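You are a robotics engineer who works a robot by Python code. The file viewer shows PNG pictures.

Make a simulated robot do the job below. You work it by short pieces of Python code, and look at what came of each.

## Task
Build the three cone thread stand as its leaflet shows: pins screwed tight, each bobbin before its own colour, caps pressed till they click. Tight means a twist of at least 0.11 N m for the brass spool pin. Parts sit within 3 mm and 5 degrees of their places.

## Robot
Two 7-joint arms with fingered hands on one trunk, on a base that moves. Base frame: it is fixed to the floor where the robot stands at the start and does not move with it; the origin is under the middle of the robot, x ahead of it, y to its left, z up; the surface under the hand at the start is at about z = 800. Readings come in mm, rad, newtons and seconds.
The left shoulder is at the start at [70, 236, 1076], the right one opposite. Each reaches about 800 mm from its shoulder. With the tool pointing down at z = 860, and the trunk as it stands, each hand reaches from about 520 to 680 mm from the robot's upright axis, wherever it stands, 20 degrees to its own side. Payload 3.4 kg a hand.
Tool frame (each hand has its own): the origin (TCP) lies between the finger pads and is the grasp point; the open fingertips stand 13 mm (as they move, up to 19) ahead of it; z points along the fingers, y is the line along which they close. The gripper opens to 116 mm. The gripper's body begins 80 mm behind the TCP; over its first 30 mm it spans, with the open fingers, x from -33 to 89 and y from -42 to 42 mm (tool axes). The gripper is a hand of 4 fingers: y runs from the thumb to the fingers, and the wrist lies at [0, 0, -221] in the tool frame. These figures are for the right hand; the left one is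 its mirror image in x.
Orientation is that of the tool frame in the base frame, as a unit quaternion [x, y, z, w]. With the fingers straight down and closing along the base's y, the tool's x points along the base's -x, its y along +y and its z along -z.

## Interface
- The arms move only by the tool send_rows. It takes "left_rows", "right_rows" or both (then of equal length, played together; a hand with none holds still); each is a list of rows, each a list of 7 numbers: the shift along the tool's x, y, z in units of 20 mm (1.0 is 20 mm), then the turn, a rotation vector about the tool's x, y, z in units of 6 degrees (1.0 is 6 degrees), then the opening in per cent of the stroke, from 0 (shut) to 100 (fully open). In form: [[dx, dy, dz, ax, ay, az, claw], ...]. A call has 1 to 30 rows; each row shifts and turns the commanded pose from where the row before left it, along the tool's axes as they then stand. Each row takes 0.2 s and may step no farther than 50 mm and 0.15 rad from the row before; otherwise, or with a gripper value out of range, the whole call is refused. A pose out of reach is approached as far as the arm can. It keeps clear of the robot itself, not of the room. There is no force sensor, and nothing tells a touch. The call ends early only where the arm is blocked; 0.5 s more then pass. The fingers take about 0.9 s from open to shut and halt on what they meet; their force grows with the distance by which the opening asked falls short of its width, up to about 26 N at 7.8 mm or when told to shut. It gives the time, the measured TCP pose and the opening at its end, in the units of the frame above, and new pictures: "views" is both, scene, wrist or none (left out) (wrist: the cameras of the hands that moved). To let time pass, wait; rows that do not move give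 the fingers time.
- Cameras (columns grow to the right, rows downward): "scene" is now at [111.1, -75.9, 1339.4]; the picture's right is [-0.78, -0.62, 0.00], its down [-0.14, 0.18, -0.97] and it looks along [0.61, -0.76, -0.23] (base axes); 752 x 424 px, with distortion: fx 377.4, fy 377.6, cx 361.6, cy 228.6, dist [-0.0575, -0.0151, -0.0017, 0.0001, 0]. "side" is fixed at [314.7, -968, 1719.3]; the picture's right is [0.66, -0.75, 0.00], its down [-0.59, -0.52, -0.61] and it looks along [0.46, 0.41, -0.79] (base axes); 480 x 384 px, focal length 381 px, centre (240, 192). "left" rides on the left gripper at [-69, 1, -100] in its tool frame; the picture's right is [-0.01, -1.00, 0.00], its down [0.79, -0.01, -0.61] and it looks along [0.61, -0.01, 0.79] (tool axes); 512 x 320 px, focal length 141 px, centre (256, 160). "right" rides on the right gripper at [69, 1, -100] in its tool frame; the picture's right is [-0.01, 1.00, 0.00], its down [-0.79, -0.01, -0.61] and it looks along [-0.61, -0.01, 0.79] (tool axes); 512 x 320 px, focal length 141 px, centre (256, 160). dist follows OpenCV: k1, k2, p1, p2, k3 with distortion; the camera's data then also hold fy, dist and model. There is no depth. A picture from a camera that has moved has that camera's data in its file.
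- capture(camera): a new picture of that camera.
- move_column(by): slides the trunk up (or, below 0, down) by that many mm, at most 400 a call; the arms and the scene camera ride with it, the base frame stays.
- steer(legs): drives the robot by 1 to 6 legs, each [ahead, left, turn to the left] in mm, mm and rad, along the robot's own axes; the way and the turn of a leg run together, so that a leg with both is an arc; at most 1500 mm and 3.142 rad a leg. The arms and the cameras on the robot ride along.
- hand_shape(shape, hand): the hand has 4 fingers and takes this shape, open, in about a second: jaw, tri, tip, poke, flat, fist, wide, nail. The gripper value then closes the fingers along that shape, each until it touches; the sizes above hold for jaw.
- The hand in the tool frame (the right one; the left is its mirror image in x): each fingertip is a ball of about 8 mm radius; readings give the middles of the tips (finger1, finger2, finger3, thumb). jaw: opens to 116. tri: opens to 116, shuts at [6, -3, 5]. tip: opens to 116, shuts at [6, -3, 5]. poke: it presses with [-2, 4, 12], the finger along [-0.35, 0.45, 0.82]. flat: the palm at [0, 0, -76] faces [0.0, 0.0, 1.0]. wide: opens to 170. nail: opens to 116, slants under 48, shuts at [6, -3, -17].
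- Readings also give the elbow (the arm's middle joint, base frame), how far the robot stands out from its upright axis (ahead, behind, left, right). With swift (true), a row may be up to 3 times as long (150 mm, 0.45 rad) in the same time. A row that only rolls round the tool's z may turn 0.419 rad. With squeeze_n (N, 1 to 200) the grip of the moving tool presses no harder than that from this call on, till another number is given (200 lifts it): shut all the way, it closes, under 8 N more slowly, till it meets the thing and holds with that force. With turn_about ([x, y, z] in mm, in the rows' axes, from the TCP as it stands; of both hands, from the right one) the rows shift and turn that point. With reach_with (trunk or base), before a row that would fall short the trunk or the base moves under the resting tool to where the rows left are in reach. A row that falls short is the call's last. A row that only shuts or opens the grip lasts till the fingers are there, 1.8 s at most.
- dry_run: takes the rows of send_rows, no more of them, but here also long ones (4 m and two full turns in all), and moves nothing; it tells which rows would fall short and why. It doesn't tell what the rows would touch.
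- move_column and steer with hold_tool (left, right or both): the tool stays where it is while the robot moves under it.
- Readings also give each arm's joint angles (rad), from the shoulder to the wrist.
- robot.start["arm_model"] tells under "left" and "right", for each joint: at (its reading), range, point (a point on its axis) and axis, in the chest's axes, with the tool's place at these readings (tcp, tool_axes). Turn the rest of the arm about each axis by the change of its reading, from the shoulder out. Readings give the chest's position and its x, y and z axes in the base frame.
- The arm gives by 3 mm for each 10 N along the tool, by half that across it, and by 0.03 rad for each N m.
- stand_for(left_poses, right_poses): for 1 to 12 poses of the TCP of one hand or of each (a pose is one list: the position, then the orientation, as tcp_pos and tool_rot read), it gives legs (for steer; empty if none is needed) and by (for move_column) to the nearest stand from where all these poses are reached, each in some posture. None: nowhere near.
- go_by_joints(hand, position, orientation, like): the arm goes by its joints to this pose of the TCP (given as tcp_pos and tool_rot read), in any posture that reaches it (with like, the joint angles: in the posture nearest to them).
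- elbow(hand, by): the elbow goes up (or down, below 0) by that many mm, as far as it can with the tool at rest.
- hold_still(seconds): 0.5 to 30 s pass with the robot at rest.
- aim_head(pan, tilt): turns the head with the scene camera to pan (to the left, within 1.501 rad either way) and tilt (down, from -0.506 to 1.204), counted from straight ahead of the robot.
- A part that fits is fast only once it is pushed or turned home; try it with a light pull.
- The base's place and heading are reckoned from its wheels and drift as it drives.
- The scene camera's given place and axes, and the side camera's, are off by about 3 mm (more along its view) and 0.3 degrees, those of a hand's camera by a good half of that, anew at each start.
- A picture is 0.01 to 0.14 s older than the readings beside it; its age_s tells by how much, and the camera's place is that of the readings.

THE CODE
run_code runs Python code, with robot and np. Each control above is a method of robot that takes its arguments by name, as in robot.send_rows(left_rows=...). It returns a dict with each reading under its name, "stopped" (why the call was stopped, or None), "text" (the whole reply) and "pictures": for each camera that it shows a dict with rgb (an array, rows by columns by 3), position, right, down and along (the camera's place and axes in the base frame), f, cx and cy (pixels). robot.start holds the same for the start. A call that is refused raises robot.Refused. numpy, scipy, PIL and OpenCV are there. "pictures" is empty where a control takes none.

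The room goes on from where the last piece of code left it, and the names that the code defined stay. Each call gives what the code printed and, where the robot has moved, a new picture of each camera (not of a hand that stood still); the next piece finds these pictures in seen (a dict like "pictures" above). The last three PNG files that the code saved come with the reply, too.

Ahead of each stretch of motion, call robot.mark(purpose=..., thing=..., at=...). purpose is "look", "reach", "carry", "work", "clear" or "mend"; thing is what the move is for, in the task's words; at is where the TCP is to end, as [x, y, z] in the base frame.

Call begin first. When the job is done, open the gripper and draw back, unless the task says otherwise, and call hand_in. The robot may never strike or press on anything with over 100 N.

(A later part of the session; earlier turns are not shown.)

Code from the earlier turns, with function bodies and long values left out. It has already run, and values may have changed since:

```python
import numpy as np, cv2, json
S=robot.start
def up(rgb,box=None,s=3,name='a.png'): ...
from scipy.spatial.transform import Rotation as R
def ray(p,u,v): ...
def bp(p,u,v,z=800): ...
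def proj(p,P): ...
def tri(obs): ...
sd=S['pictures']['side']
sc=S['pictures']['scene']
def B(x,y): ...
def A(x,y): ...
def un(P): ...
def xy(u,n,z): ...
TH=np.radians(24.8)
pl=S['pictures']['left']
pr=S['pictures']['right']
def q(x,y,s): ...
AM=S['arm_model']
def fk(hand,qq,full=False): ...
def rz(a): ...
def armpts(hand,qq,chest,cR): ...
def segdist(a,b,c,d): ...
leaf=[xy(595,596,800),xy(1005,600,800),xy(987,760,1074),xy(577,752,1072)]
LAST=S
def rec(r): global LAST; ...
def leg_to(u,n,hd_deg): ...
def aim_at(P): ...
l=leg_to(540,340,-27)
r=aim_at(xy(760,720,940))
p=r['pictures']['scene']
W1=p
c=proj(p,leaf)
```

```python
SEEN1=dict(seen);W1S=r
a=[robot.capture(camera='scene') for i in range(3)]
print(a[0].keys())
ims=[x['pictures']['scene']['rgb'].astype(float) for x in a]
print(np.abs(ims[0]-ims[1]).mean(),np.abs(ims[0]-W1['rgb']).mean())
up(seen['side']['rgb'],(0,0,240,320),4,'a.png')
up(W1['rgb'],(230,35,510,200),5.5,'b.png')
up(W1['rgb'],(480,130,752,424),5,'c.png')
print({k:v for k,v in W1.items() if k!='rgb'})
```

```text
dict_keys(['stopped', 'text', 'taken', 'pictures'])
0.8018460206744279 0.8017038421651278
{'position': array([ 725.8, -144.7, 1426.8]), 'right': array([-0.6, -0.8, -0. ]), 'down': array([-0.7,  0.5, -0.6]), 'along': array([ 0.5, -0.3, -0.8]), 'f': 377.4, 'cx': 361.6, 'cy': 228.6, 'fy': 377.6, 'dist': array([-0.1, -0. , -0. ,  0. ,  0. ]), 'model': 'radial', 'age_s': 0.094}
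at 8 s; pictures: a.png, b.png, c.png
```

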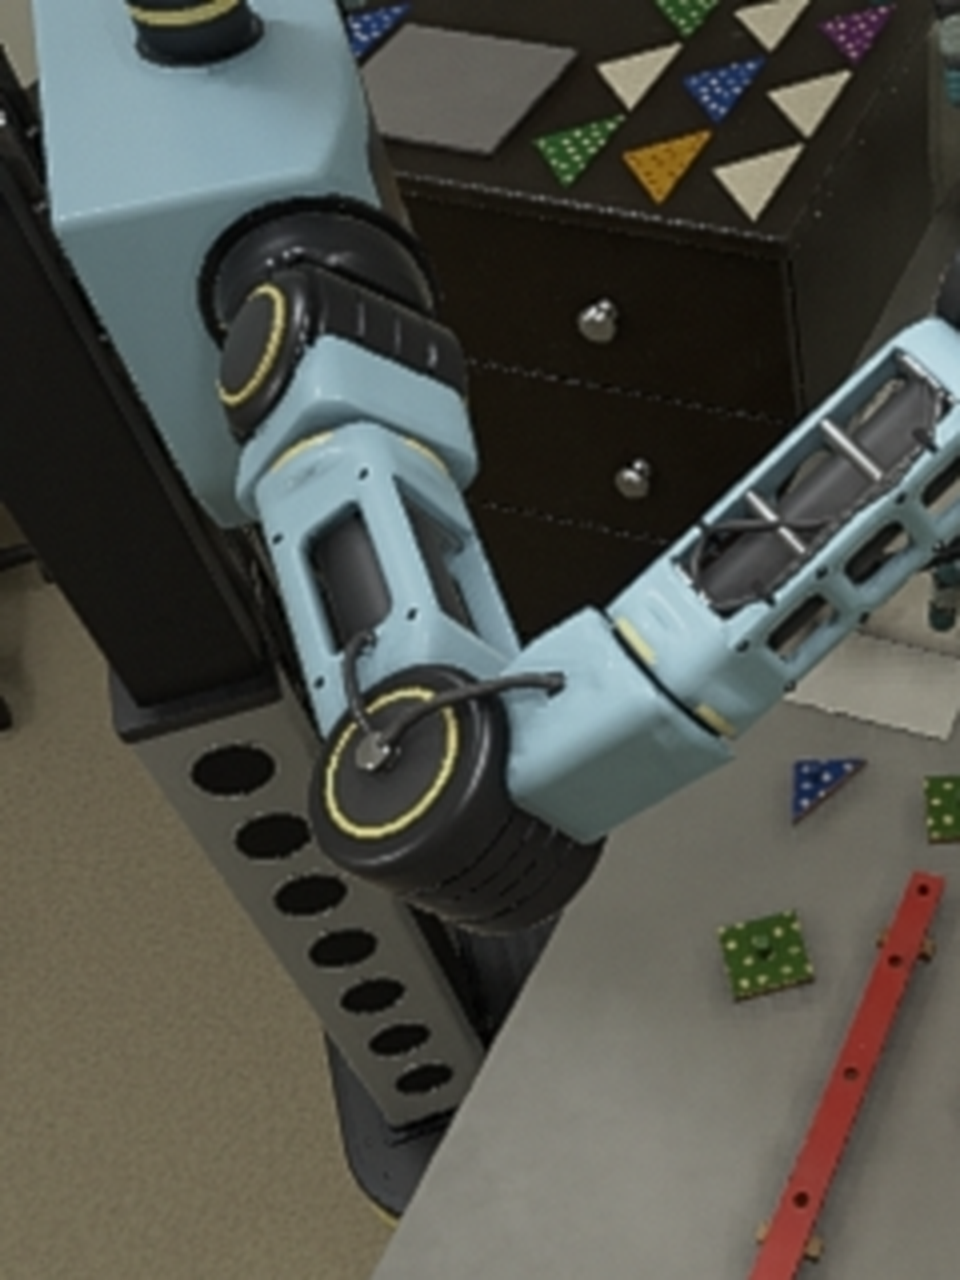

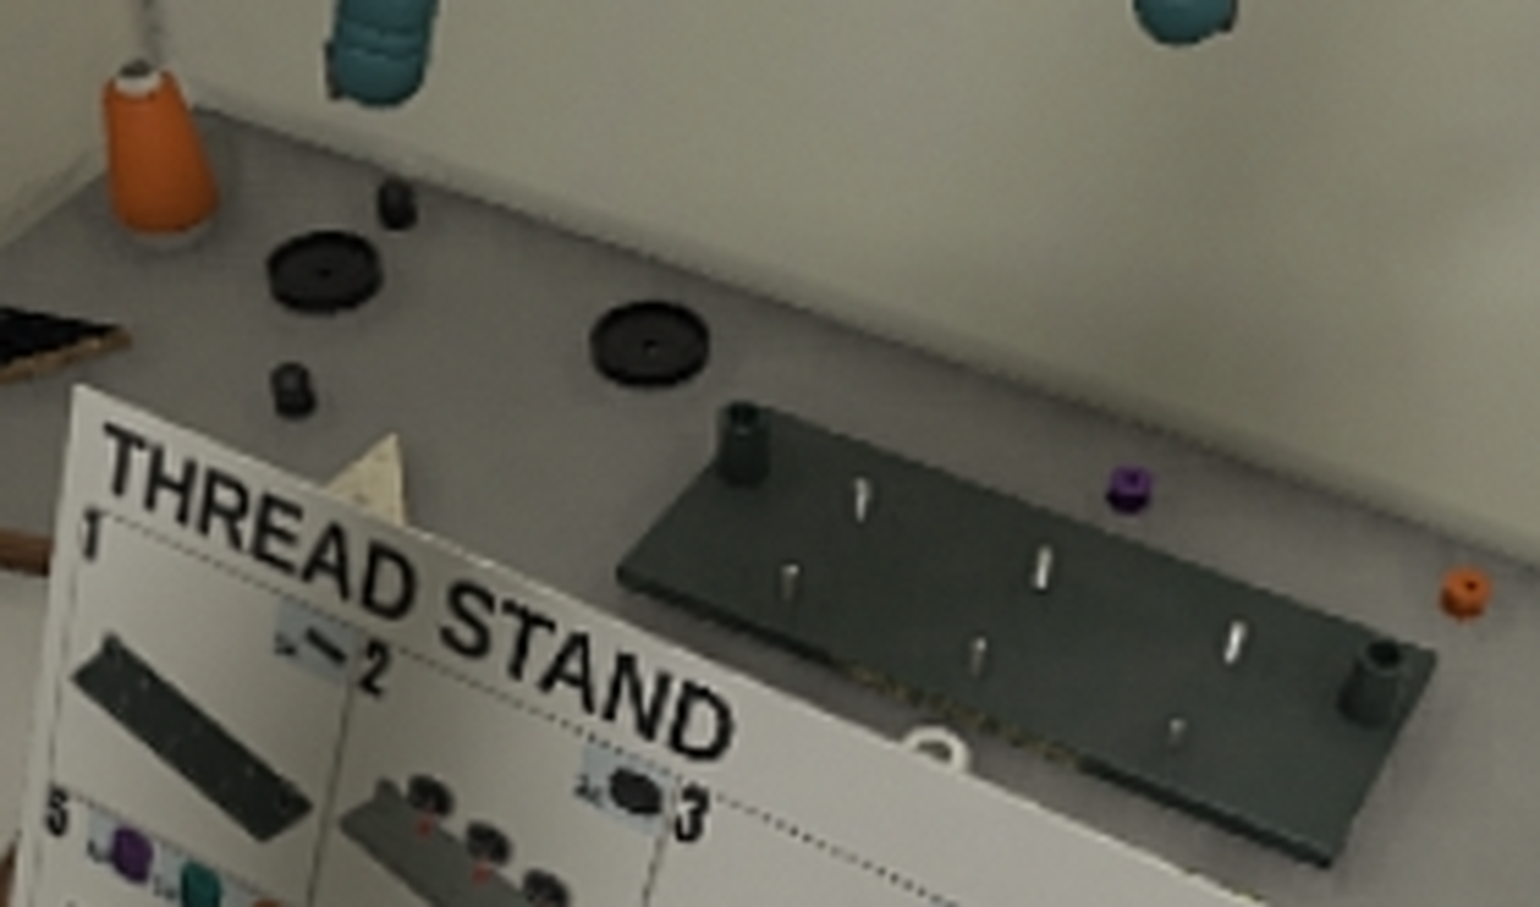

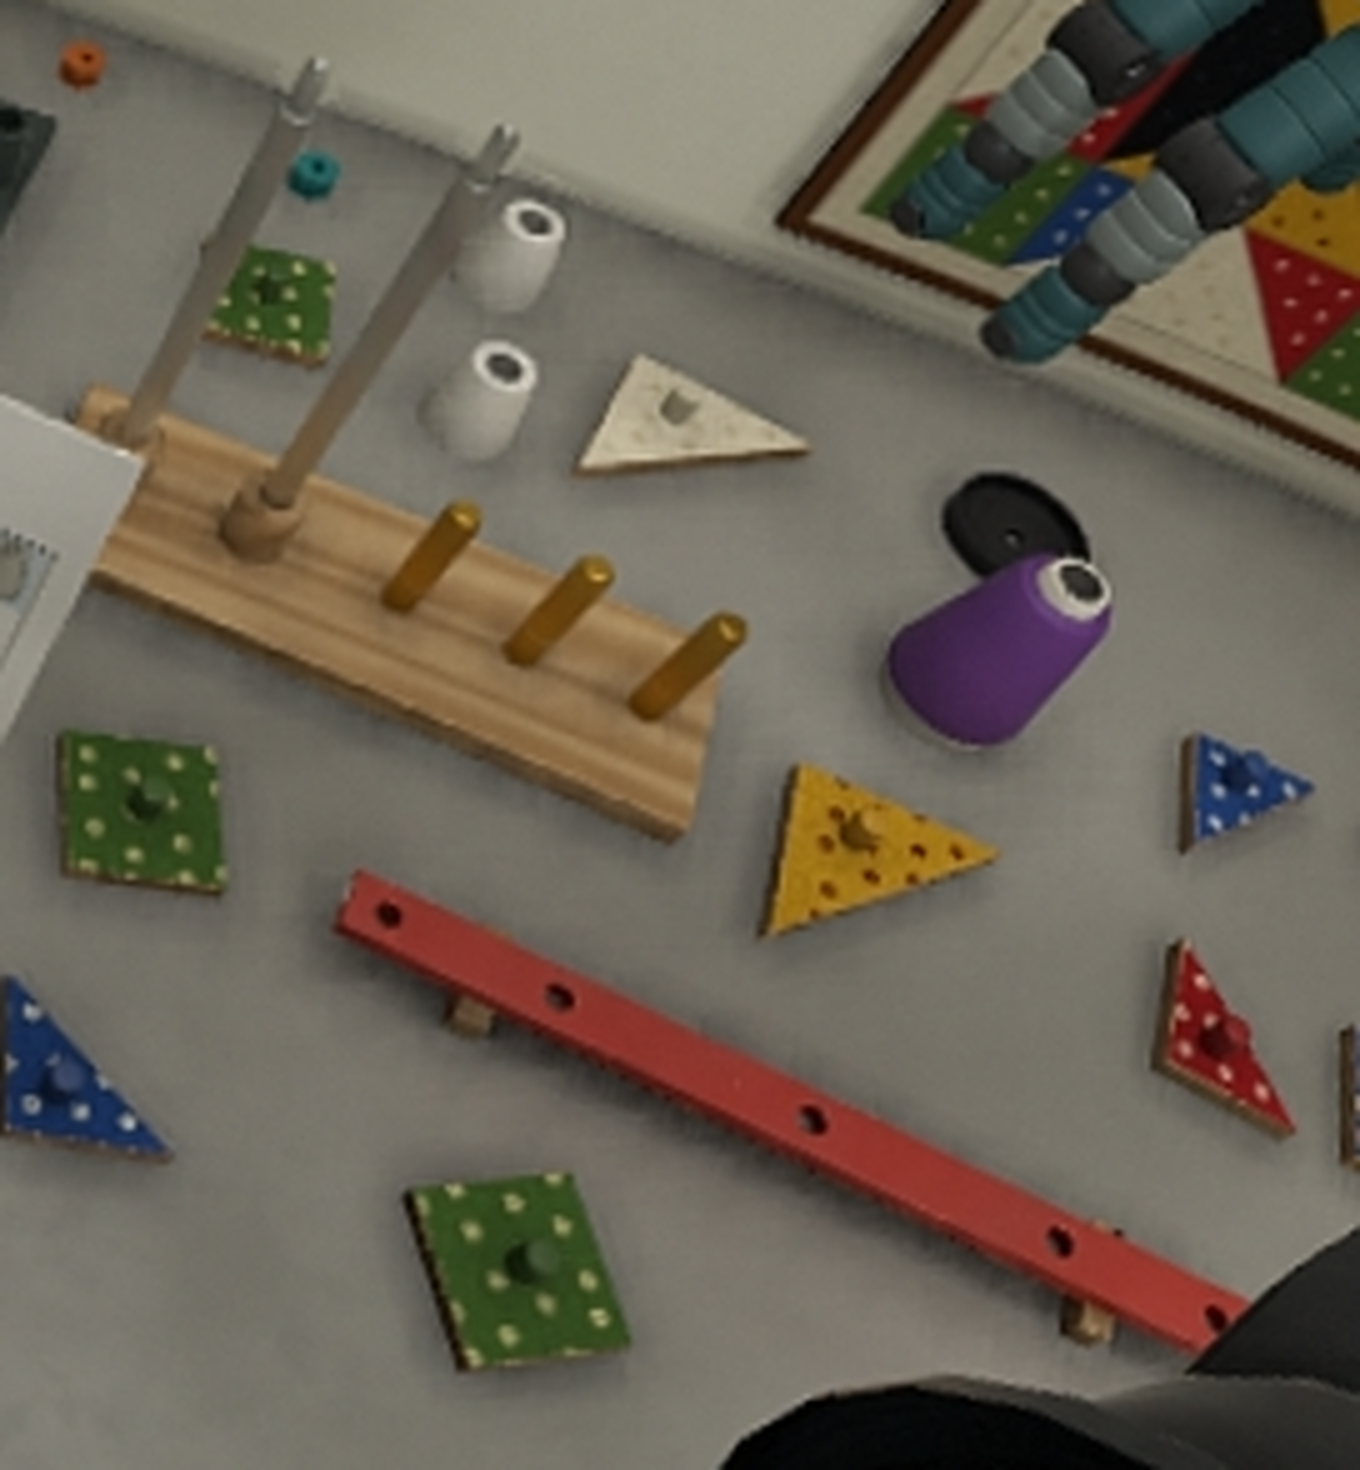

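```python
up(SEEN1['left']['rgb'],(130,80,390,260),5,'a.png')
def chestT(r): return np.array(r['chest position'],float),np.array(r['chest axes'],float).T
c,cR=chestT(W1S)
print(np.round(cR,4).tolist())
def inchest(p,u,v,ax,val,r=W1S):
    c,cR=chestT(r);o,d=ray(p,u,v);o=cR.T@(o-c);d=cR.T@d;return o+d*(val-o[ax])/d[ax]
for px in [(55,220),(220,527),(330,175),(365,130),(280,700),(125,740),(480,1060)]:
    print(px,[inchest(SEEN1['side'],*q(*px,4),1,y) for y in (-100,-130,-150)])
```

```text
[[0.8962, 0.4436, 0.001], [-0.4436, 0.8962, -0.0029], [-0.0022, 0.0021, 1.0]]
(55, 220) [array([ -48.1, -100. ,   44.7]), array([ -42.2, -130. ,   61. ]), array([ -38.2, -150. ,   71.8])]
(220, 527) [array([ -45.5, -100. , -171.4]), array([ -39.6, -130. , -147.3]), array([ -35.7, -150. , -131.2])]
(330, 175) [array([  89.1, -100. ,   39.1]), array([  90.1, -130. ,   55.6]), array([  90.8, -150. ,   66.6])]
(365, 130) [array([ 113.9, -100. ,   59.7]), array([ 114.1, -130. ,   75.4]), array([ 114.1, -150. ,   85.9])]
(280, 700) [array([ -63.4, -100. , -331.5]), array([ -56.9, -130. , -301.6]), array([ -52.5, -150. , -281.7])]
(125, 740) [array([-166.5, -100. , -328.5]), array([-156.3, -130. , -298.8]), array([-149.5, -150. , -278.9])]
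(480, 1060) [array([ -59.1, -100. , -888.6]), array([ -52.8, -130. , -838.6]), array([ -48.5, -150. , -805.3])]
at 8 s; pictures: a.png
```

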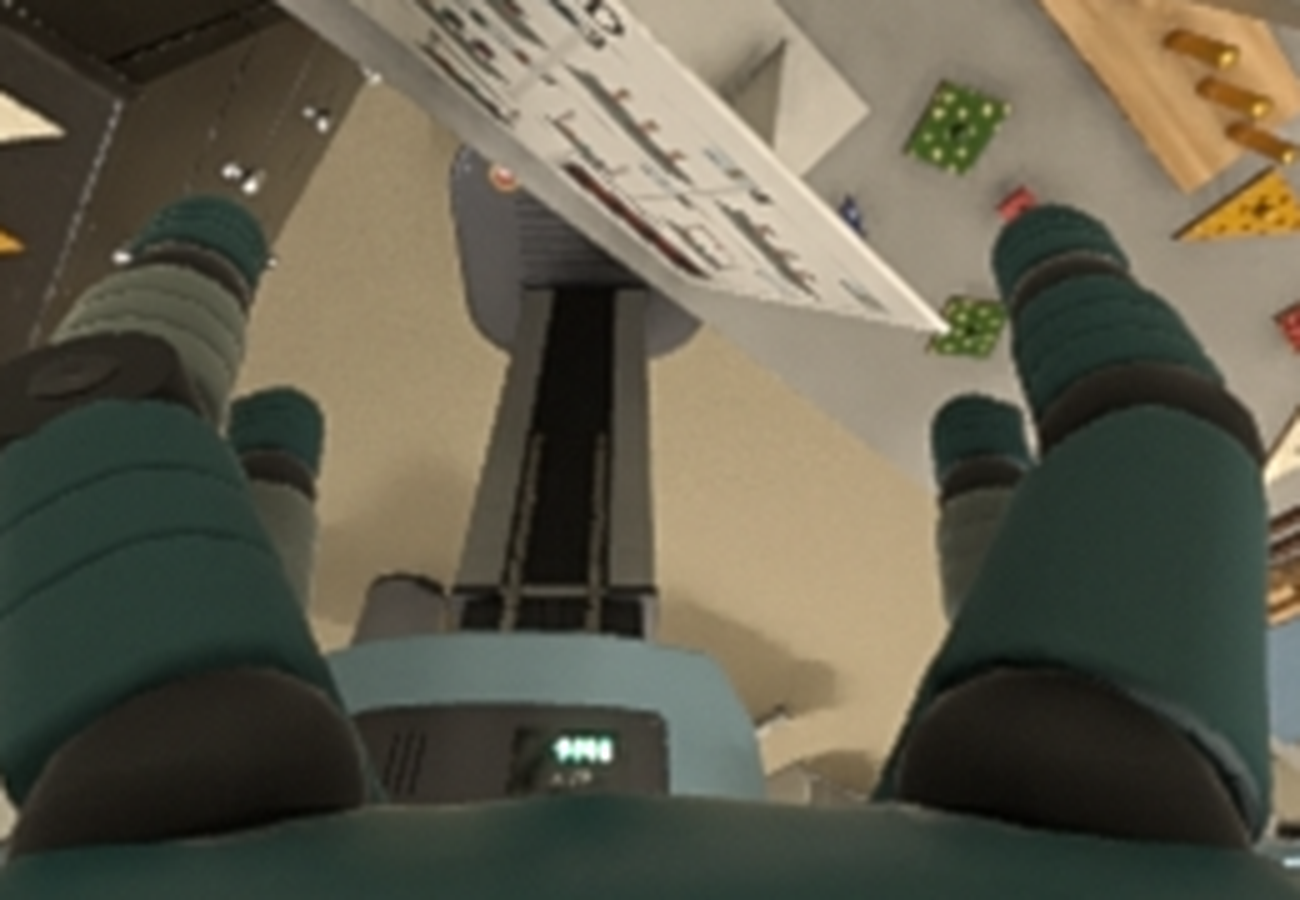

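```python
def Cb(x,y): return (230+x/5.5-.5,35+y/5.5-.5)
def Cc(x,y): return (480+x/5-.5,130+y/5-.5)
for n,a,b in [('disc1',Cb(325,268),B(763,201)),('disc2',Cb(650,341),B(779,303)),('cap1',Cb(291,375),B(680,205)),('cap2',Cb(395,190),B(823,203)),('orange',Cb(136,70),B(791,90)),('bp',Cb(1132,479),B(777,470)),('bo',Cb(1469,584),B(777,599)),('bt',Cc(316,167),B(745,704)),('w2',Cc(504,366),B(602,752)),('w3',Cc(534,219),B(722,776)),('purple',Cc(1080,583),B(506,956)),('disc3',Cc(1013,538),B(629,1074)),('pin1',Cc(464,514),B(461,686)),('pin2',Cc(597,569),B(446,735)),('pin3',Cc(731,627),B(431,789)),('rod1',Cc(318,64),B(516,432)),('rod2',Cc(506,132),B(499,492)),('bar1',Cc(389,914),B(283,708)),('bar3',Cc(813,1119),B(219,869)),('bar5',Cc(1216,1318),B(143,1062)),('sockC',Cb(743,412),B(710,319)),('sockA',Cb(1385,653),B(673,541)),('studA',Cb(1239,628),B(679,499)),('studB',Cb(1045,552),B(690,431)),('studC',Cb(861,484),B(700,369)),('pegA',Cb(1177,721),B(608,484)),('pegB',Cb(979,643),B(622,417)),('pegC',Cb(790,569),B(636,357)),('leafL',(243,104.5),B(403,47)),('dresser',(185,271),q(690,212,3.5))]:
    X,e=tri([(W1,*a),(sd,*b)]);print(n,un(X),e)
print('edge',[un(bp(W1,*px)) for px in [(110,201),(330,355),(440,420)]])
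print('wall',[un(bp(W1,*px)) for px in [Cb(200,107),Cb(800,305),Cb(1500,555),Cc(1300,495)]])
d=robot.dry_run(left_rows=[[0,0,5,0,0,0,100]]);print(d)
```

```text
disc1 [1215.9 1122.6  826.5] [4.1, 4.1]
disc2 [1048.8 1153.8  823.5] [4.7, 4.7]
cap1 [1169.7 1035.8  836. ] [3.5, 3.5]
cap2 [1215.9 1184.1  835.8] [4.7, 4.7]
orange [1315.7 1124.7  902.3] [4.0, 4.0]
bp [ 808.9 1171.2  824.7] [4.0, 4.0]
bo [ 656.6 1183.4  823. ] [4.8, 4.8]
bt [ 541.7 1167.7  821.4] [5.2, 5.2]
w2 [ 448.4 1063.4  846.7] [4.6, 4.6]
w3 [ 452.4 1152.9  847.9] [4.6, 4.6]
purple [ 247.6 1024.7  890.5] [5.4, 5.4]
disc3 [ 224.3 1122.4  810.2] [6.3, 6.3]
pin1 [456.  949.9 878.6] [3.7, 3.7]
pin2 [408.8 948.7 880.2] [4.2, 4.2]
pin3 [361.2 948.4 879.9] [4.7, 4.7]
rod1 [ 571.9  950.6 1038. ] [3.2, 3.2]
rod2 [ 513.6  951.  1036.7] [2.4, 2.4]
bar1 [430.3 814.7 827.4] [3.9, 3.9]
bar3 [283.2 811.4 826.6] [4.3, 4.3]
bar5 [135.6 808.  824.3] [5.0, 5.0]
sockC [ 959.9 1086.   859.6] [3.4, 3.4]
sockA [ 670.  1088.3  853.5] [3.5, 3.5]
studA [ 729.4 1087.4  841.7] [5.0, 5.0]
studB [ 815.9 1086.8  843.8] [4.2, 4.2]
studC [ 902.  1086.   844.7] [3.9, 3.9]
pegA [ 730.9 1024.9  841.6] [4.0, 4.0]
pegB [ 816.6 1024.1  843.5] [4.2, 4.2]
pegC [ 903.5 1024.9  843.3] [3.7, 3.7]
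leafL [ 987.8  760.5 1074.7] [1.3, 1.3]
dresser [945.5 534.3 960. ] [4.1, 4.1]
edge [array([1334.2,  607.1,  800. ]), array([734.4, 568.5, 800. ]), array([536. , 565.6, 800. ])]
wall [array([1390.2, 1238.9,  800. ]), array([1010.5, 1237.7,  800. ]), array([ 649. , 1231.5,  800. ]), array([  82. , 1226.5,  800. ])]
{'stopped': None, 'text': 'every row is in reach\nleft fingertips at the last pose, as now bent (base frame): [[1055.0, -298.0, 1150.0], [1021.0, -281.0, 1150.0], [962.0, -399.0, 1150.0], [996.0, -416.0, 1150.0]]', 'every row is in reach': '', 'left fingertips at the last pose, as now bent (base frame)': [[1055.0, -298.0, 1150.0], [1021.0, -281.0, 1150.0], [962.0, -399.0, 1150.0], [996.0, -416.0, 1150.0]], 'pictures': {}}
at 8 s; pictures: scene, side
```

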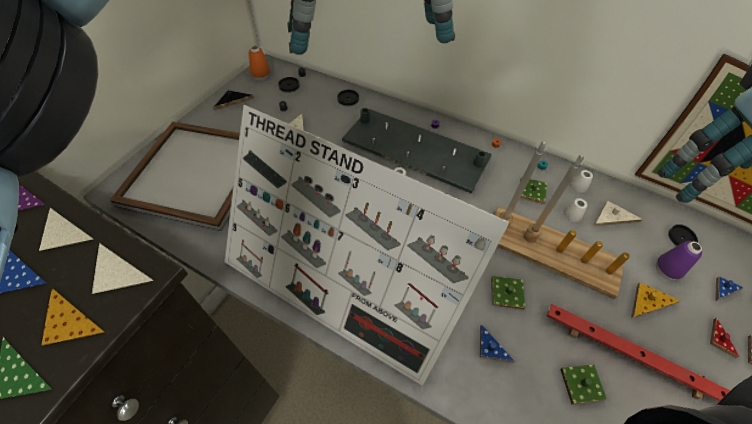

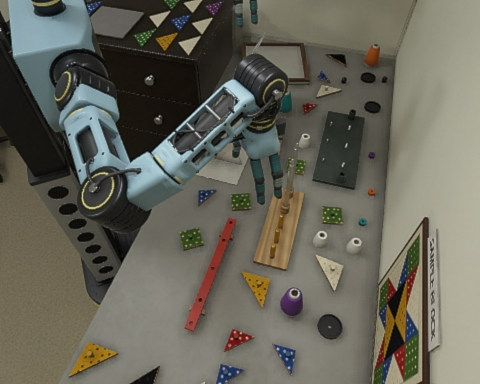

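```python
from scipy.optimize import least_squares
def adj(p,x):
    r=R.from_rotvec(x[3:6]).as_matrix();o=dict(p)
    o['position']=np.array(p['position'])+x[:3]
    for k in('right','down','along'):o[k]=r@np.array(p[k])
    return o
OB={}
for n,a,b in [('disc1',Cb(325,268),B(763,201)),('disc2',Cb(650,341),B(779,303)),('cap1',Cb(291,375),B(680,205)),('cap2',Cb(395,190),B(823,203)),('orange',Cb(136,70),B(791,90)),('bp',Cb(1132,479),B(777,470)),('bo',Cb(1469,584),B(777,599)),('bt',Cc(316,167),B(745,704)),('w2',Cc(504,366),B(602,752)),('w3',Cc(534,219),B(722,776)),('purple',Cc(1080,583),B(506,956)),('disc3',Cc(1016,531),B(630,1071)),('pin1',Cc(464,514),B(461,686)),('pin2',Cc(597,569),B(446,735)),('pin3',Cc(731,627),B(431,789)),('rod1',Cc(318,64),B(516,432)),('rod2',Cc(506,132),B(499,492)),('bar1',Cc(389,914),B(283,708)),('bar3',Cc(813,1119),B(219,869)),('bar5',Cc(1216,1318),B(143,1062)),('sockC',Cb(743,412),B(710,319)),('sockA',Cb(1385,653),B(673,541)),('studA',Cb(1239,628),B(679,499)),('studB',Cb(1045,552),B(690,431)),('studC',Cb(861,484),B(700,369)),('pegA',Cb(1177,721),B(608,484)),('pegB',Cb(979,643),B(622,417)),('pegC',Cb(790,569),B(636,357)),('leafL',(243,104.5),B(403,47)),('dresser',(185,271),q(690,212,3.5)),('tcorner',Cb(198,106),B(858,135)),('plateFA',Cb(1331,868),B(570,562)),('rack4',Cc(678,842),B(363,849))]:
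    OB[n]={'W1':a,'sd':b}
for n,a in [('rod1',(925,120)),('rod2',(1006,135)),('pin1',(1099,367)),('pin2',(1167,374)),('pin3',(1237,384)),('bo',(991,275)),('bt',(1113,299)),('bp',(825,261)),('w2',(1175,340)),('w3',(1211,288)),('bar1',(1048,558)),('leafL',(166,99)),('plateFA',(884,379)),('rack4',(1252,523))]: OB[n]['sc']=A(*a)
CAM={'W1':W1,'sd':sd,'sc':sc};cn=list(CAM);names=list(OB)
X0=np.array([tri([(CAM[c],*o) for c,o in OB[n].items()])[0] for n in names])
pri={'W1':[7,7,3,.006,.006,.01],'sd':[4,4,4,.005,.005,.005],'sc':[4,4,3,.005,.005,.005]}
groups=[['disc1','disc2','disc3'],['cap1','cap2'],['orange','purple'],['bp','bo','bt'],['w2','w3'],['pin1','pin2','pin3'],['rod1','rod2'],['bar1','bar3','bar5'],['sockA','sockC'],['studA','studB','studC'],['pegA','pegB','pegC']]
def res(x):
    cs={c:adj(CAM[c],x[6*i:6*i+6]) for i,c in enumerate(cn)};X=x[18:].reshape(-1,3);r=[]
    for i,c in enumerate(cn): r+=list(x[6*i:6*i+6]/pri[c])
    for j,n in enumerate(names):
        for c,o in OB[n].items(): r+=list((proj(cs[c],X[j])-o)/.5)
    for g in groups:
        z=X[[names.index(n) for n in g],2];r+=list((z-z.mean())/.3)
    for n in('tcorner','plateFA','rack4'): r.append((X[names.index(n),2]-800)/2)
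    return np.array(r)
so=least_squares(res,np.r_[np.zeros(18),X0.ravel()],loss='soft_l1',x_scale=np.r_[np.tile([1,1,1,.001,.001,.001],3),np.ones(X0.size)])
for i,c in enumerate(cn): print(c,so.x[6*i:6*i+3],np.degrees(so.x[6*i+3:6*i+6]).round(2).tolist())
MAP={n:un(X) for n,X in zip(names,so.x[18:].reshape(-1,3))}
for n in names: print(n,MAP[n])
print(np.sqrt(np.mean(so.fun**2)))
W1c=adj(W1,so.x[:6]);sdc=adj(sd,so.x[6:12])
print('edge',[un(bp(W1c,*px)) for px in [(330,355),(440,420)]],[un(bp(sdc,*px)) for px in [B(0,668),B(330,60)]])
print('wall',[un(bp(W1c,*px)) for px in [Cb(200,107),Cb(800,305),Cb(1500,555),Cc(1300,495)]])
```

```text
W1 [ 2.1  1.1 -3.4] [0.03, 0.12, 0.46]
sd [-1.1 -1.2  1.3] [-0.0, 0.48, -0.29]
sc [0.4 0.8 0.1] [-0.11, 0.43, 0.27]
disc1 [1235.4 1131.4  803. ]
disc2 [1062.2 1161.6  803. ]
cap1 [1186.7 1042.3  814.4]
cap2 [1233.5 1192.6  814.4]
orange [1337.1 1133.1  880.8]
bp [ 817.  1177.9  807.6]
bo [ 662.2 1189.7  807.6]
bt [ 545.  1173.3  807.6]
w2 [ 450.  1067.5  834.6]
w3 [ 454.6 1158.7  834.6]
purple [ 247.4 1028.1  880.8]
disc3 [ 224.8 1127.1  802.9]
pin1 [457.6 951.9 869.4]
pin2 [409.7 951.8 869.6]
pin3 [361.5 951.3 869.6]
rod1 [ 575.4  954.  1027.9]
rod2 [ 516.7  953.8 1027.8]
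bar1 [431.  815.6 817.7]
bar3 [282.3 812.8 817.7]
bar5 [133.7 809.3 817.7]
sockC [ 971.5 1092.9  840.6]
sockA [ 674.8 1092.5  840.6]
studA [ 734.9 1092.   827.2]
studB [ 823.5 1092.4  827.2]
studC [ 911.4 1091.9  827.2]
pegA [ 736.3 1028.9  827. ]
pegB [ 823.9 1028.8  827.1]
pegC [ 912.  1029.3  827. ]
leafL [ 998.4  762.3 1062.5]
dresser [953.9 531.2 942.6]
tcorner [1394.8 1227.   799.8]
plateFA [ 658.7 1011.5  800.7]
rack4 [336.3 907.7 800.2]
0.5086083693207871
edge [array([736. , 565.7, 800. ]), array([538.8, 564.5, 800. ])] [array([413.8, 572.3, 800. ]), array([1386.2,  581.8,  800. ])]
wall [array([1390.8, 1224.3,  800. ]), array([1014.9, 1226.9,  800. ]), array([ 656.4, 1224.5,  800. ]), array([  92.6, 1225.2,  800. ])]
at 8 s; pictures: none, as the robot has not moved
```

```python
def sweep(l):
    x,y,h=LAST['robot x, y, heading'];out=[]
    for s in np.linspace(0,1,11):
        th=l[2]*s
        V=np.eye(2) if abs(th)<1e-4 else np.array([[np.sin(th)/th,-(1-np.cos(th))/th],[(1-np.cos(th))/th,np.sin(th)/th]])
        c=np.array([x,y,0])+rz(h)@np.r_[V@(np.array(l[:2])*s),0];Rr=rz(h+th)
        base=np.array([un(c+Rr@np.array([cx+110*np.cos(a),cy+110*np.sin(a),0])) for cx in(130,-153) for cy in(112,-112) for a in np.linspace(0,6.28,36)]+[un(c+Rr@np.array([t,222,0])) for t in np.linspace(-153,130,20)])
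        dres=np.min(np.hypot(np.maximum(955-base[:,0],0),np.maximum(base[:,1]-532,0)))
        col=max(un(c+Rr@np.array([-57,yy,0]))[1] for yy in(100,-100))
        out.append((round(dres),round(566-col)))
    return out
l=leg_to(716,602,-65.2);print(l,sweep(l))
if min(min(o) for o in sweep(l))>10:
    robot.mark(purpose='reach',thing='discs beside the base plate',at=xy(240,950,1125).tolist())
    r=rec(robot.steer(legs=[l]))
    r=aim_at(xy(760,1060,810));print(r['text'])
    x,y,h=r['robot x, y, heading'];print(un([x,y,0]),np.degrees(h))
```

```text
[328.0686037701033, 85.75867615400674, -0.6799546723003029] [(147, 221), (123, 207), (101, 193), (81, 176), (65, 158), (50, 138), (43, 117), (42, 95), (37, 71), (29, 47), (17, 21)]
STOPPED: stopped in leg 1: the robot was blocked; the commanded pose is now the measured one
t: 13.8
left_tcp_pos: [1037.7, -689.0, 1255.0]
left_tool_rot: [0.522, 0.853, 0.001, -0.001]
left_grip_width: 115.7
left_shape: jaw
left_fingertips: [[-18.7, 65.1, 5.2], [18.7, 66.3, 5.4], [18.7, -66.6, 5.1], [-20.1, -65.9, 4.6]]
left_joint angles: [2.018, -0.223, -1.297, 0.707, -1.395, 2.004, -0.541]
left_elbow: [1162.4, -437.3, 1345.6]
right_tcp_pos: [624.8, -761.8, 1124.1]
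right_tool_rot: [0.523, 0.853, 0.001, -0.001]
right_grip_width: 115.9
right_shape: jaw
right_fingertips: [[19.0, 66.3, 5.5], [-18.6, 65.6, 4.9], [-19.2, -65.6, 5.0], [18.6, -65.6, 4.9]]
right_joint angles: [-0.792, 1.449, 1.239, 1.901, 1.634, -2.018, -1.333]
right_elbow: [469.8, -532.0, 1217.3]
trunk travel left (down, up): [-733.0, 207.0]
robot x, y, heading: [892.2, -239.5, -1.103]
stands out: [566.0, 263.0, 296.0, 570.0]
chest position: [891.9, -239.5, 1225.6]
chest axes: [[0.4535, -0.8913, -0.0028], [0.8913, 0.4535, 0.0022], [-0.0007, -0.0035, 1.0]]
head pan, tilt: [0.086, 1.028]
[709.5 591.6   0. ] -63.1972448029298
at 14 s; pictures: scene, right, left, side
```

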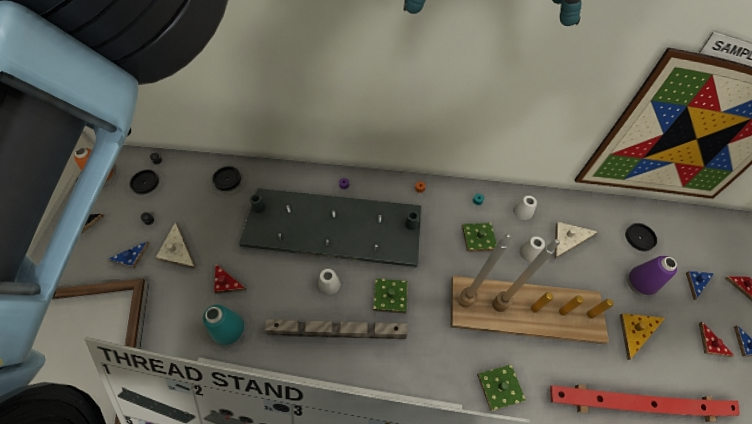

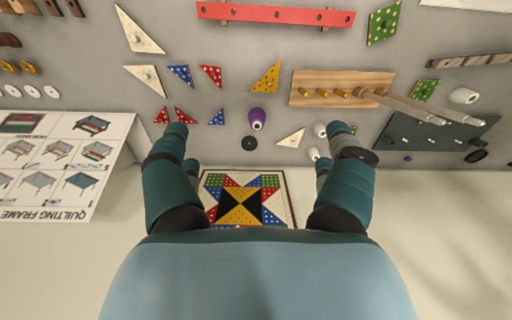

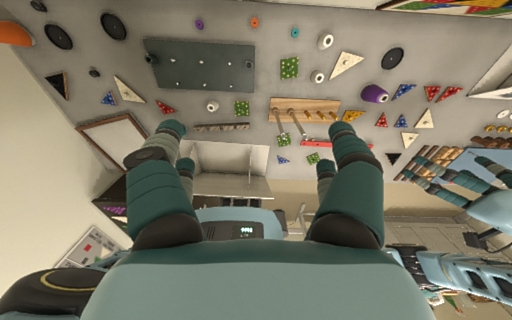

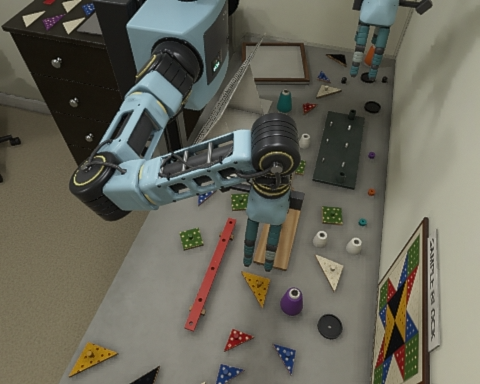

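```python
SEEN2=dict(seen);W2S=r;W2=seen['scene']
a=sd['rgb'].astype(float);b=seen['side']['rgb'].astype(float)
d=np.abs(a-b).mean(2)
im=np.hstack([a,b,np.repeat(np.clip(d*5,0,255)[...,None],3,2)]).astype(np.uint8)
up(im,None,1.2,'a.png')
up(W2['rgb'],(60,130,440,360),4,'b.png')
up(W2['rgb'],(400,160,752,424),4,'c.png')
```

```text
at 14 s; pictures: a.png, b.png, c.png
```

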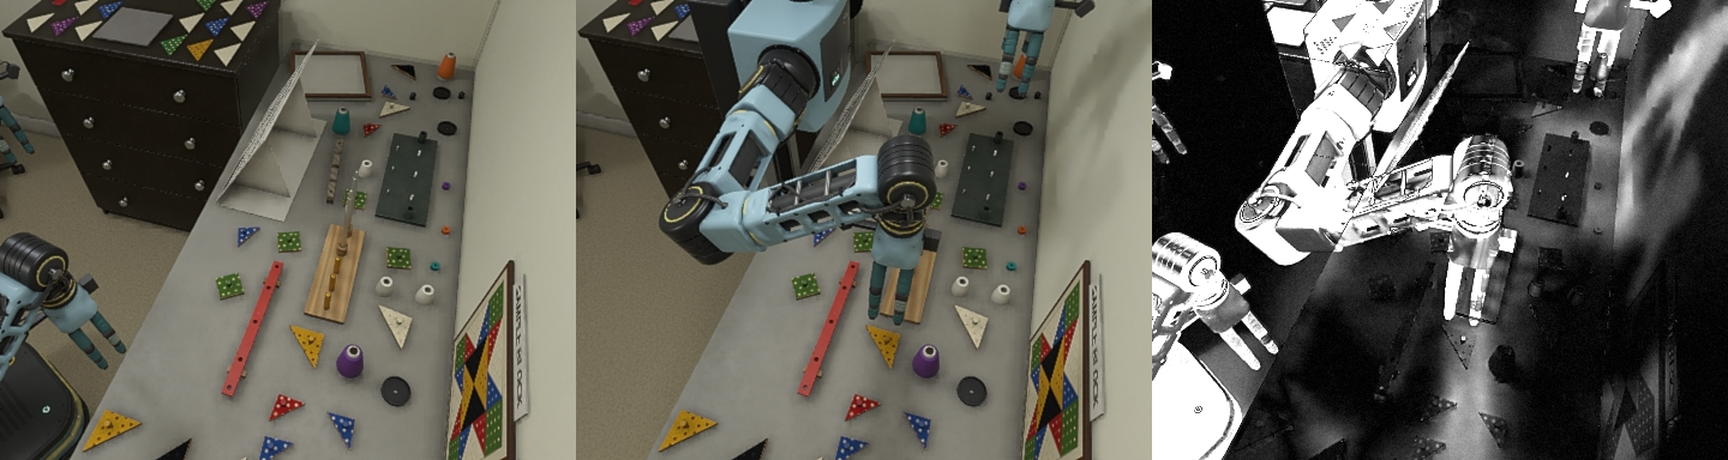

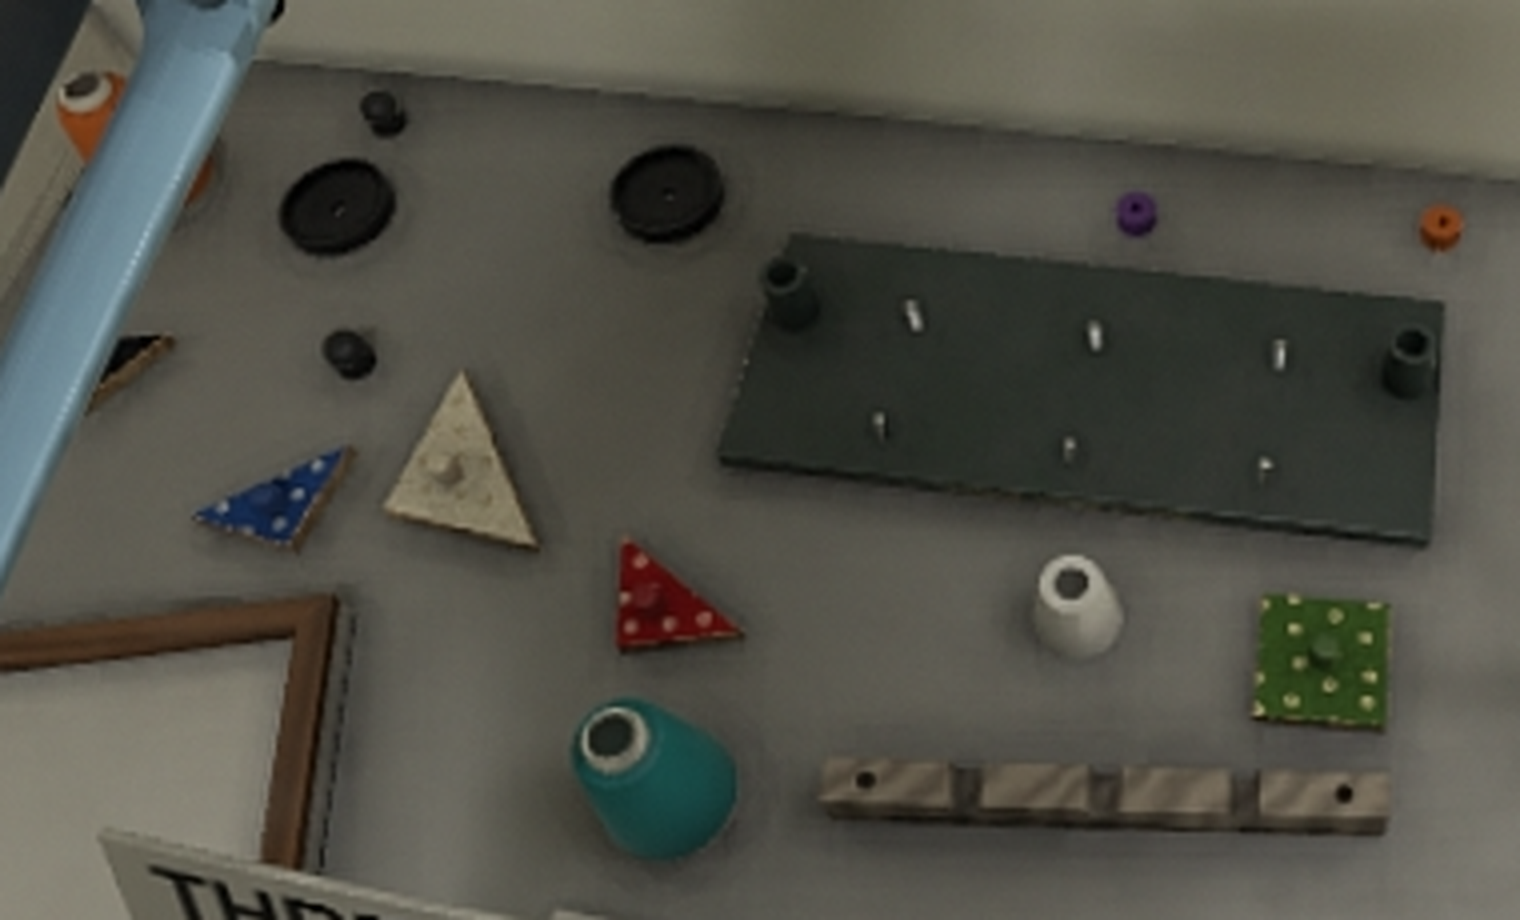

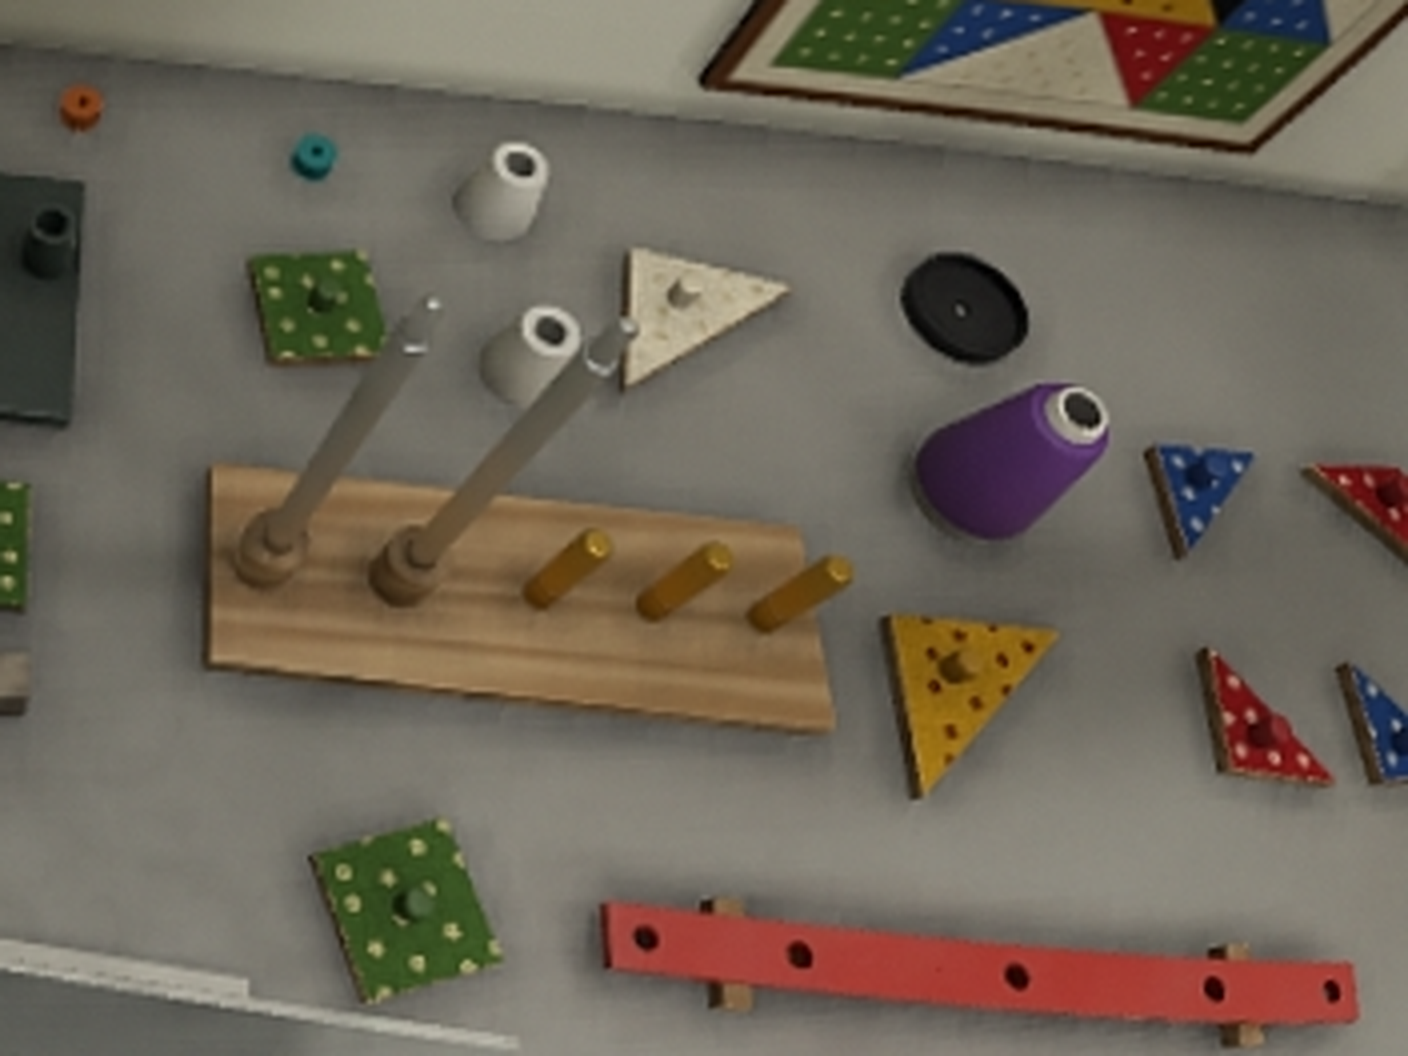

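```python
up(SEEN2['left']['rgb'],(0,0,280,140),5.5,'a.png')
up(SEEN2['left']['rgb'],(230,0,450,170),6,'b.png')
up(SEEN2['right']['rgb'],(220,0,512,175),5.5,'c.png')
```

```text
at 14 s; pictures: a.png, b.png, c.png
```

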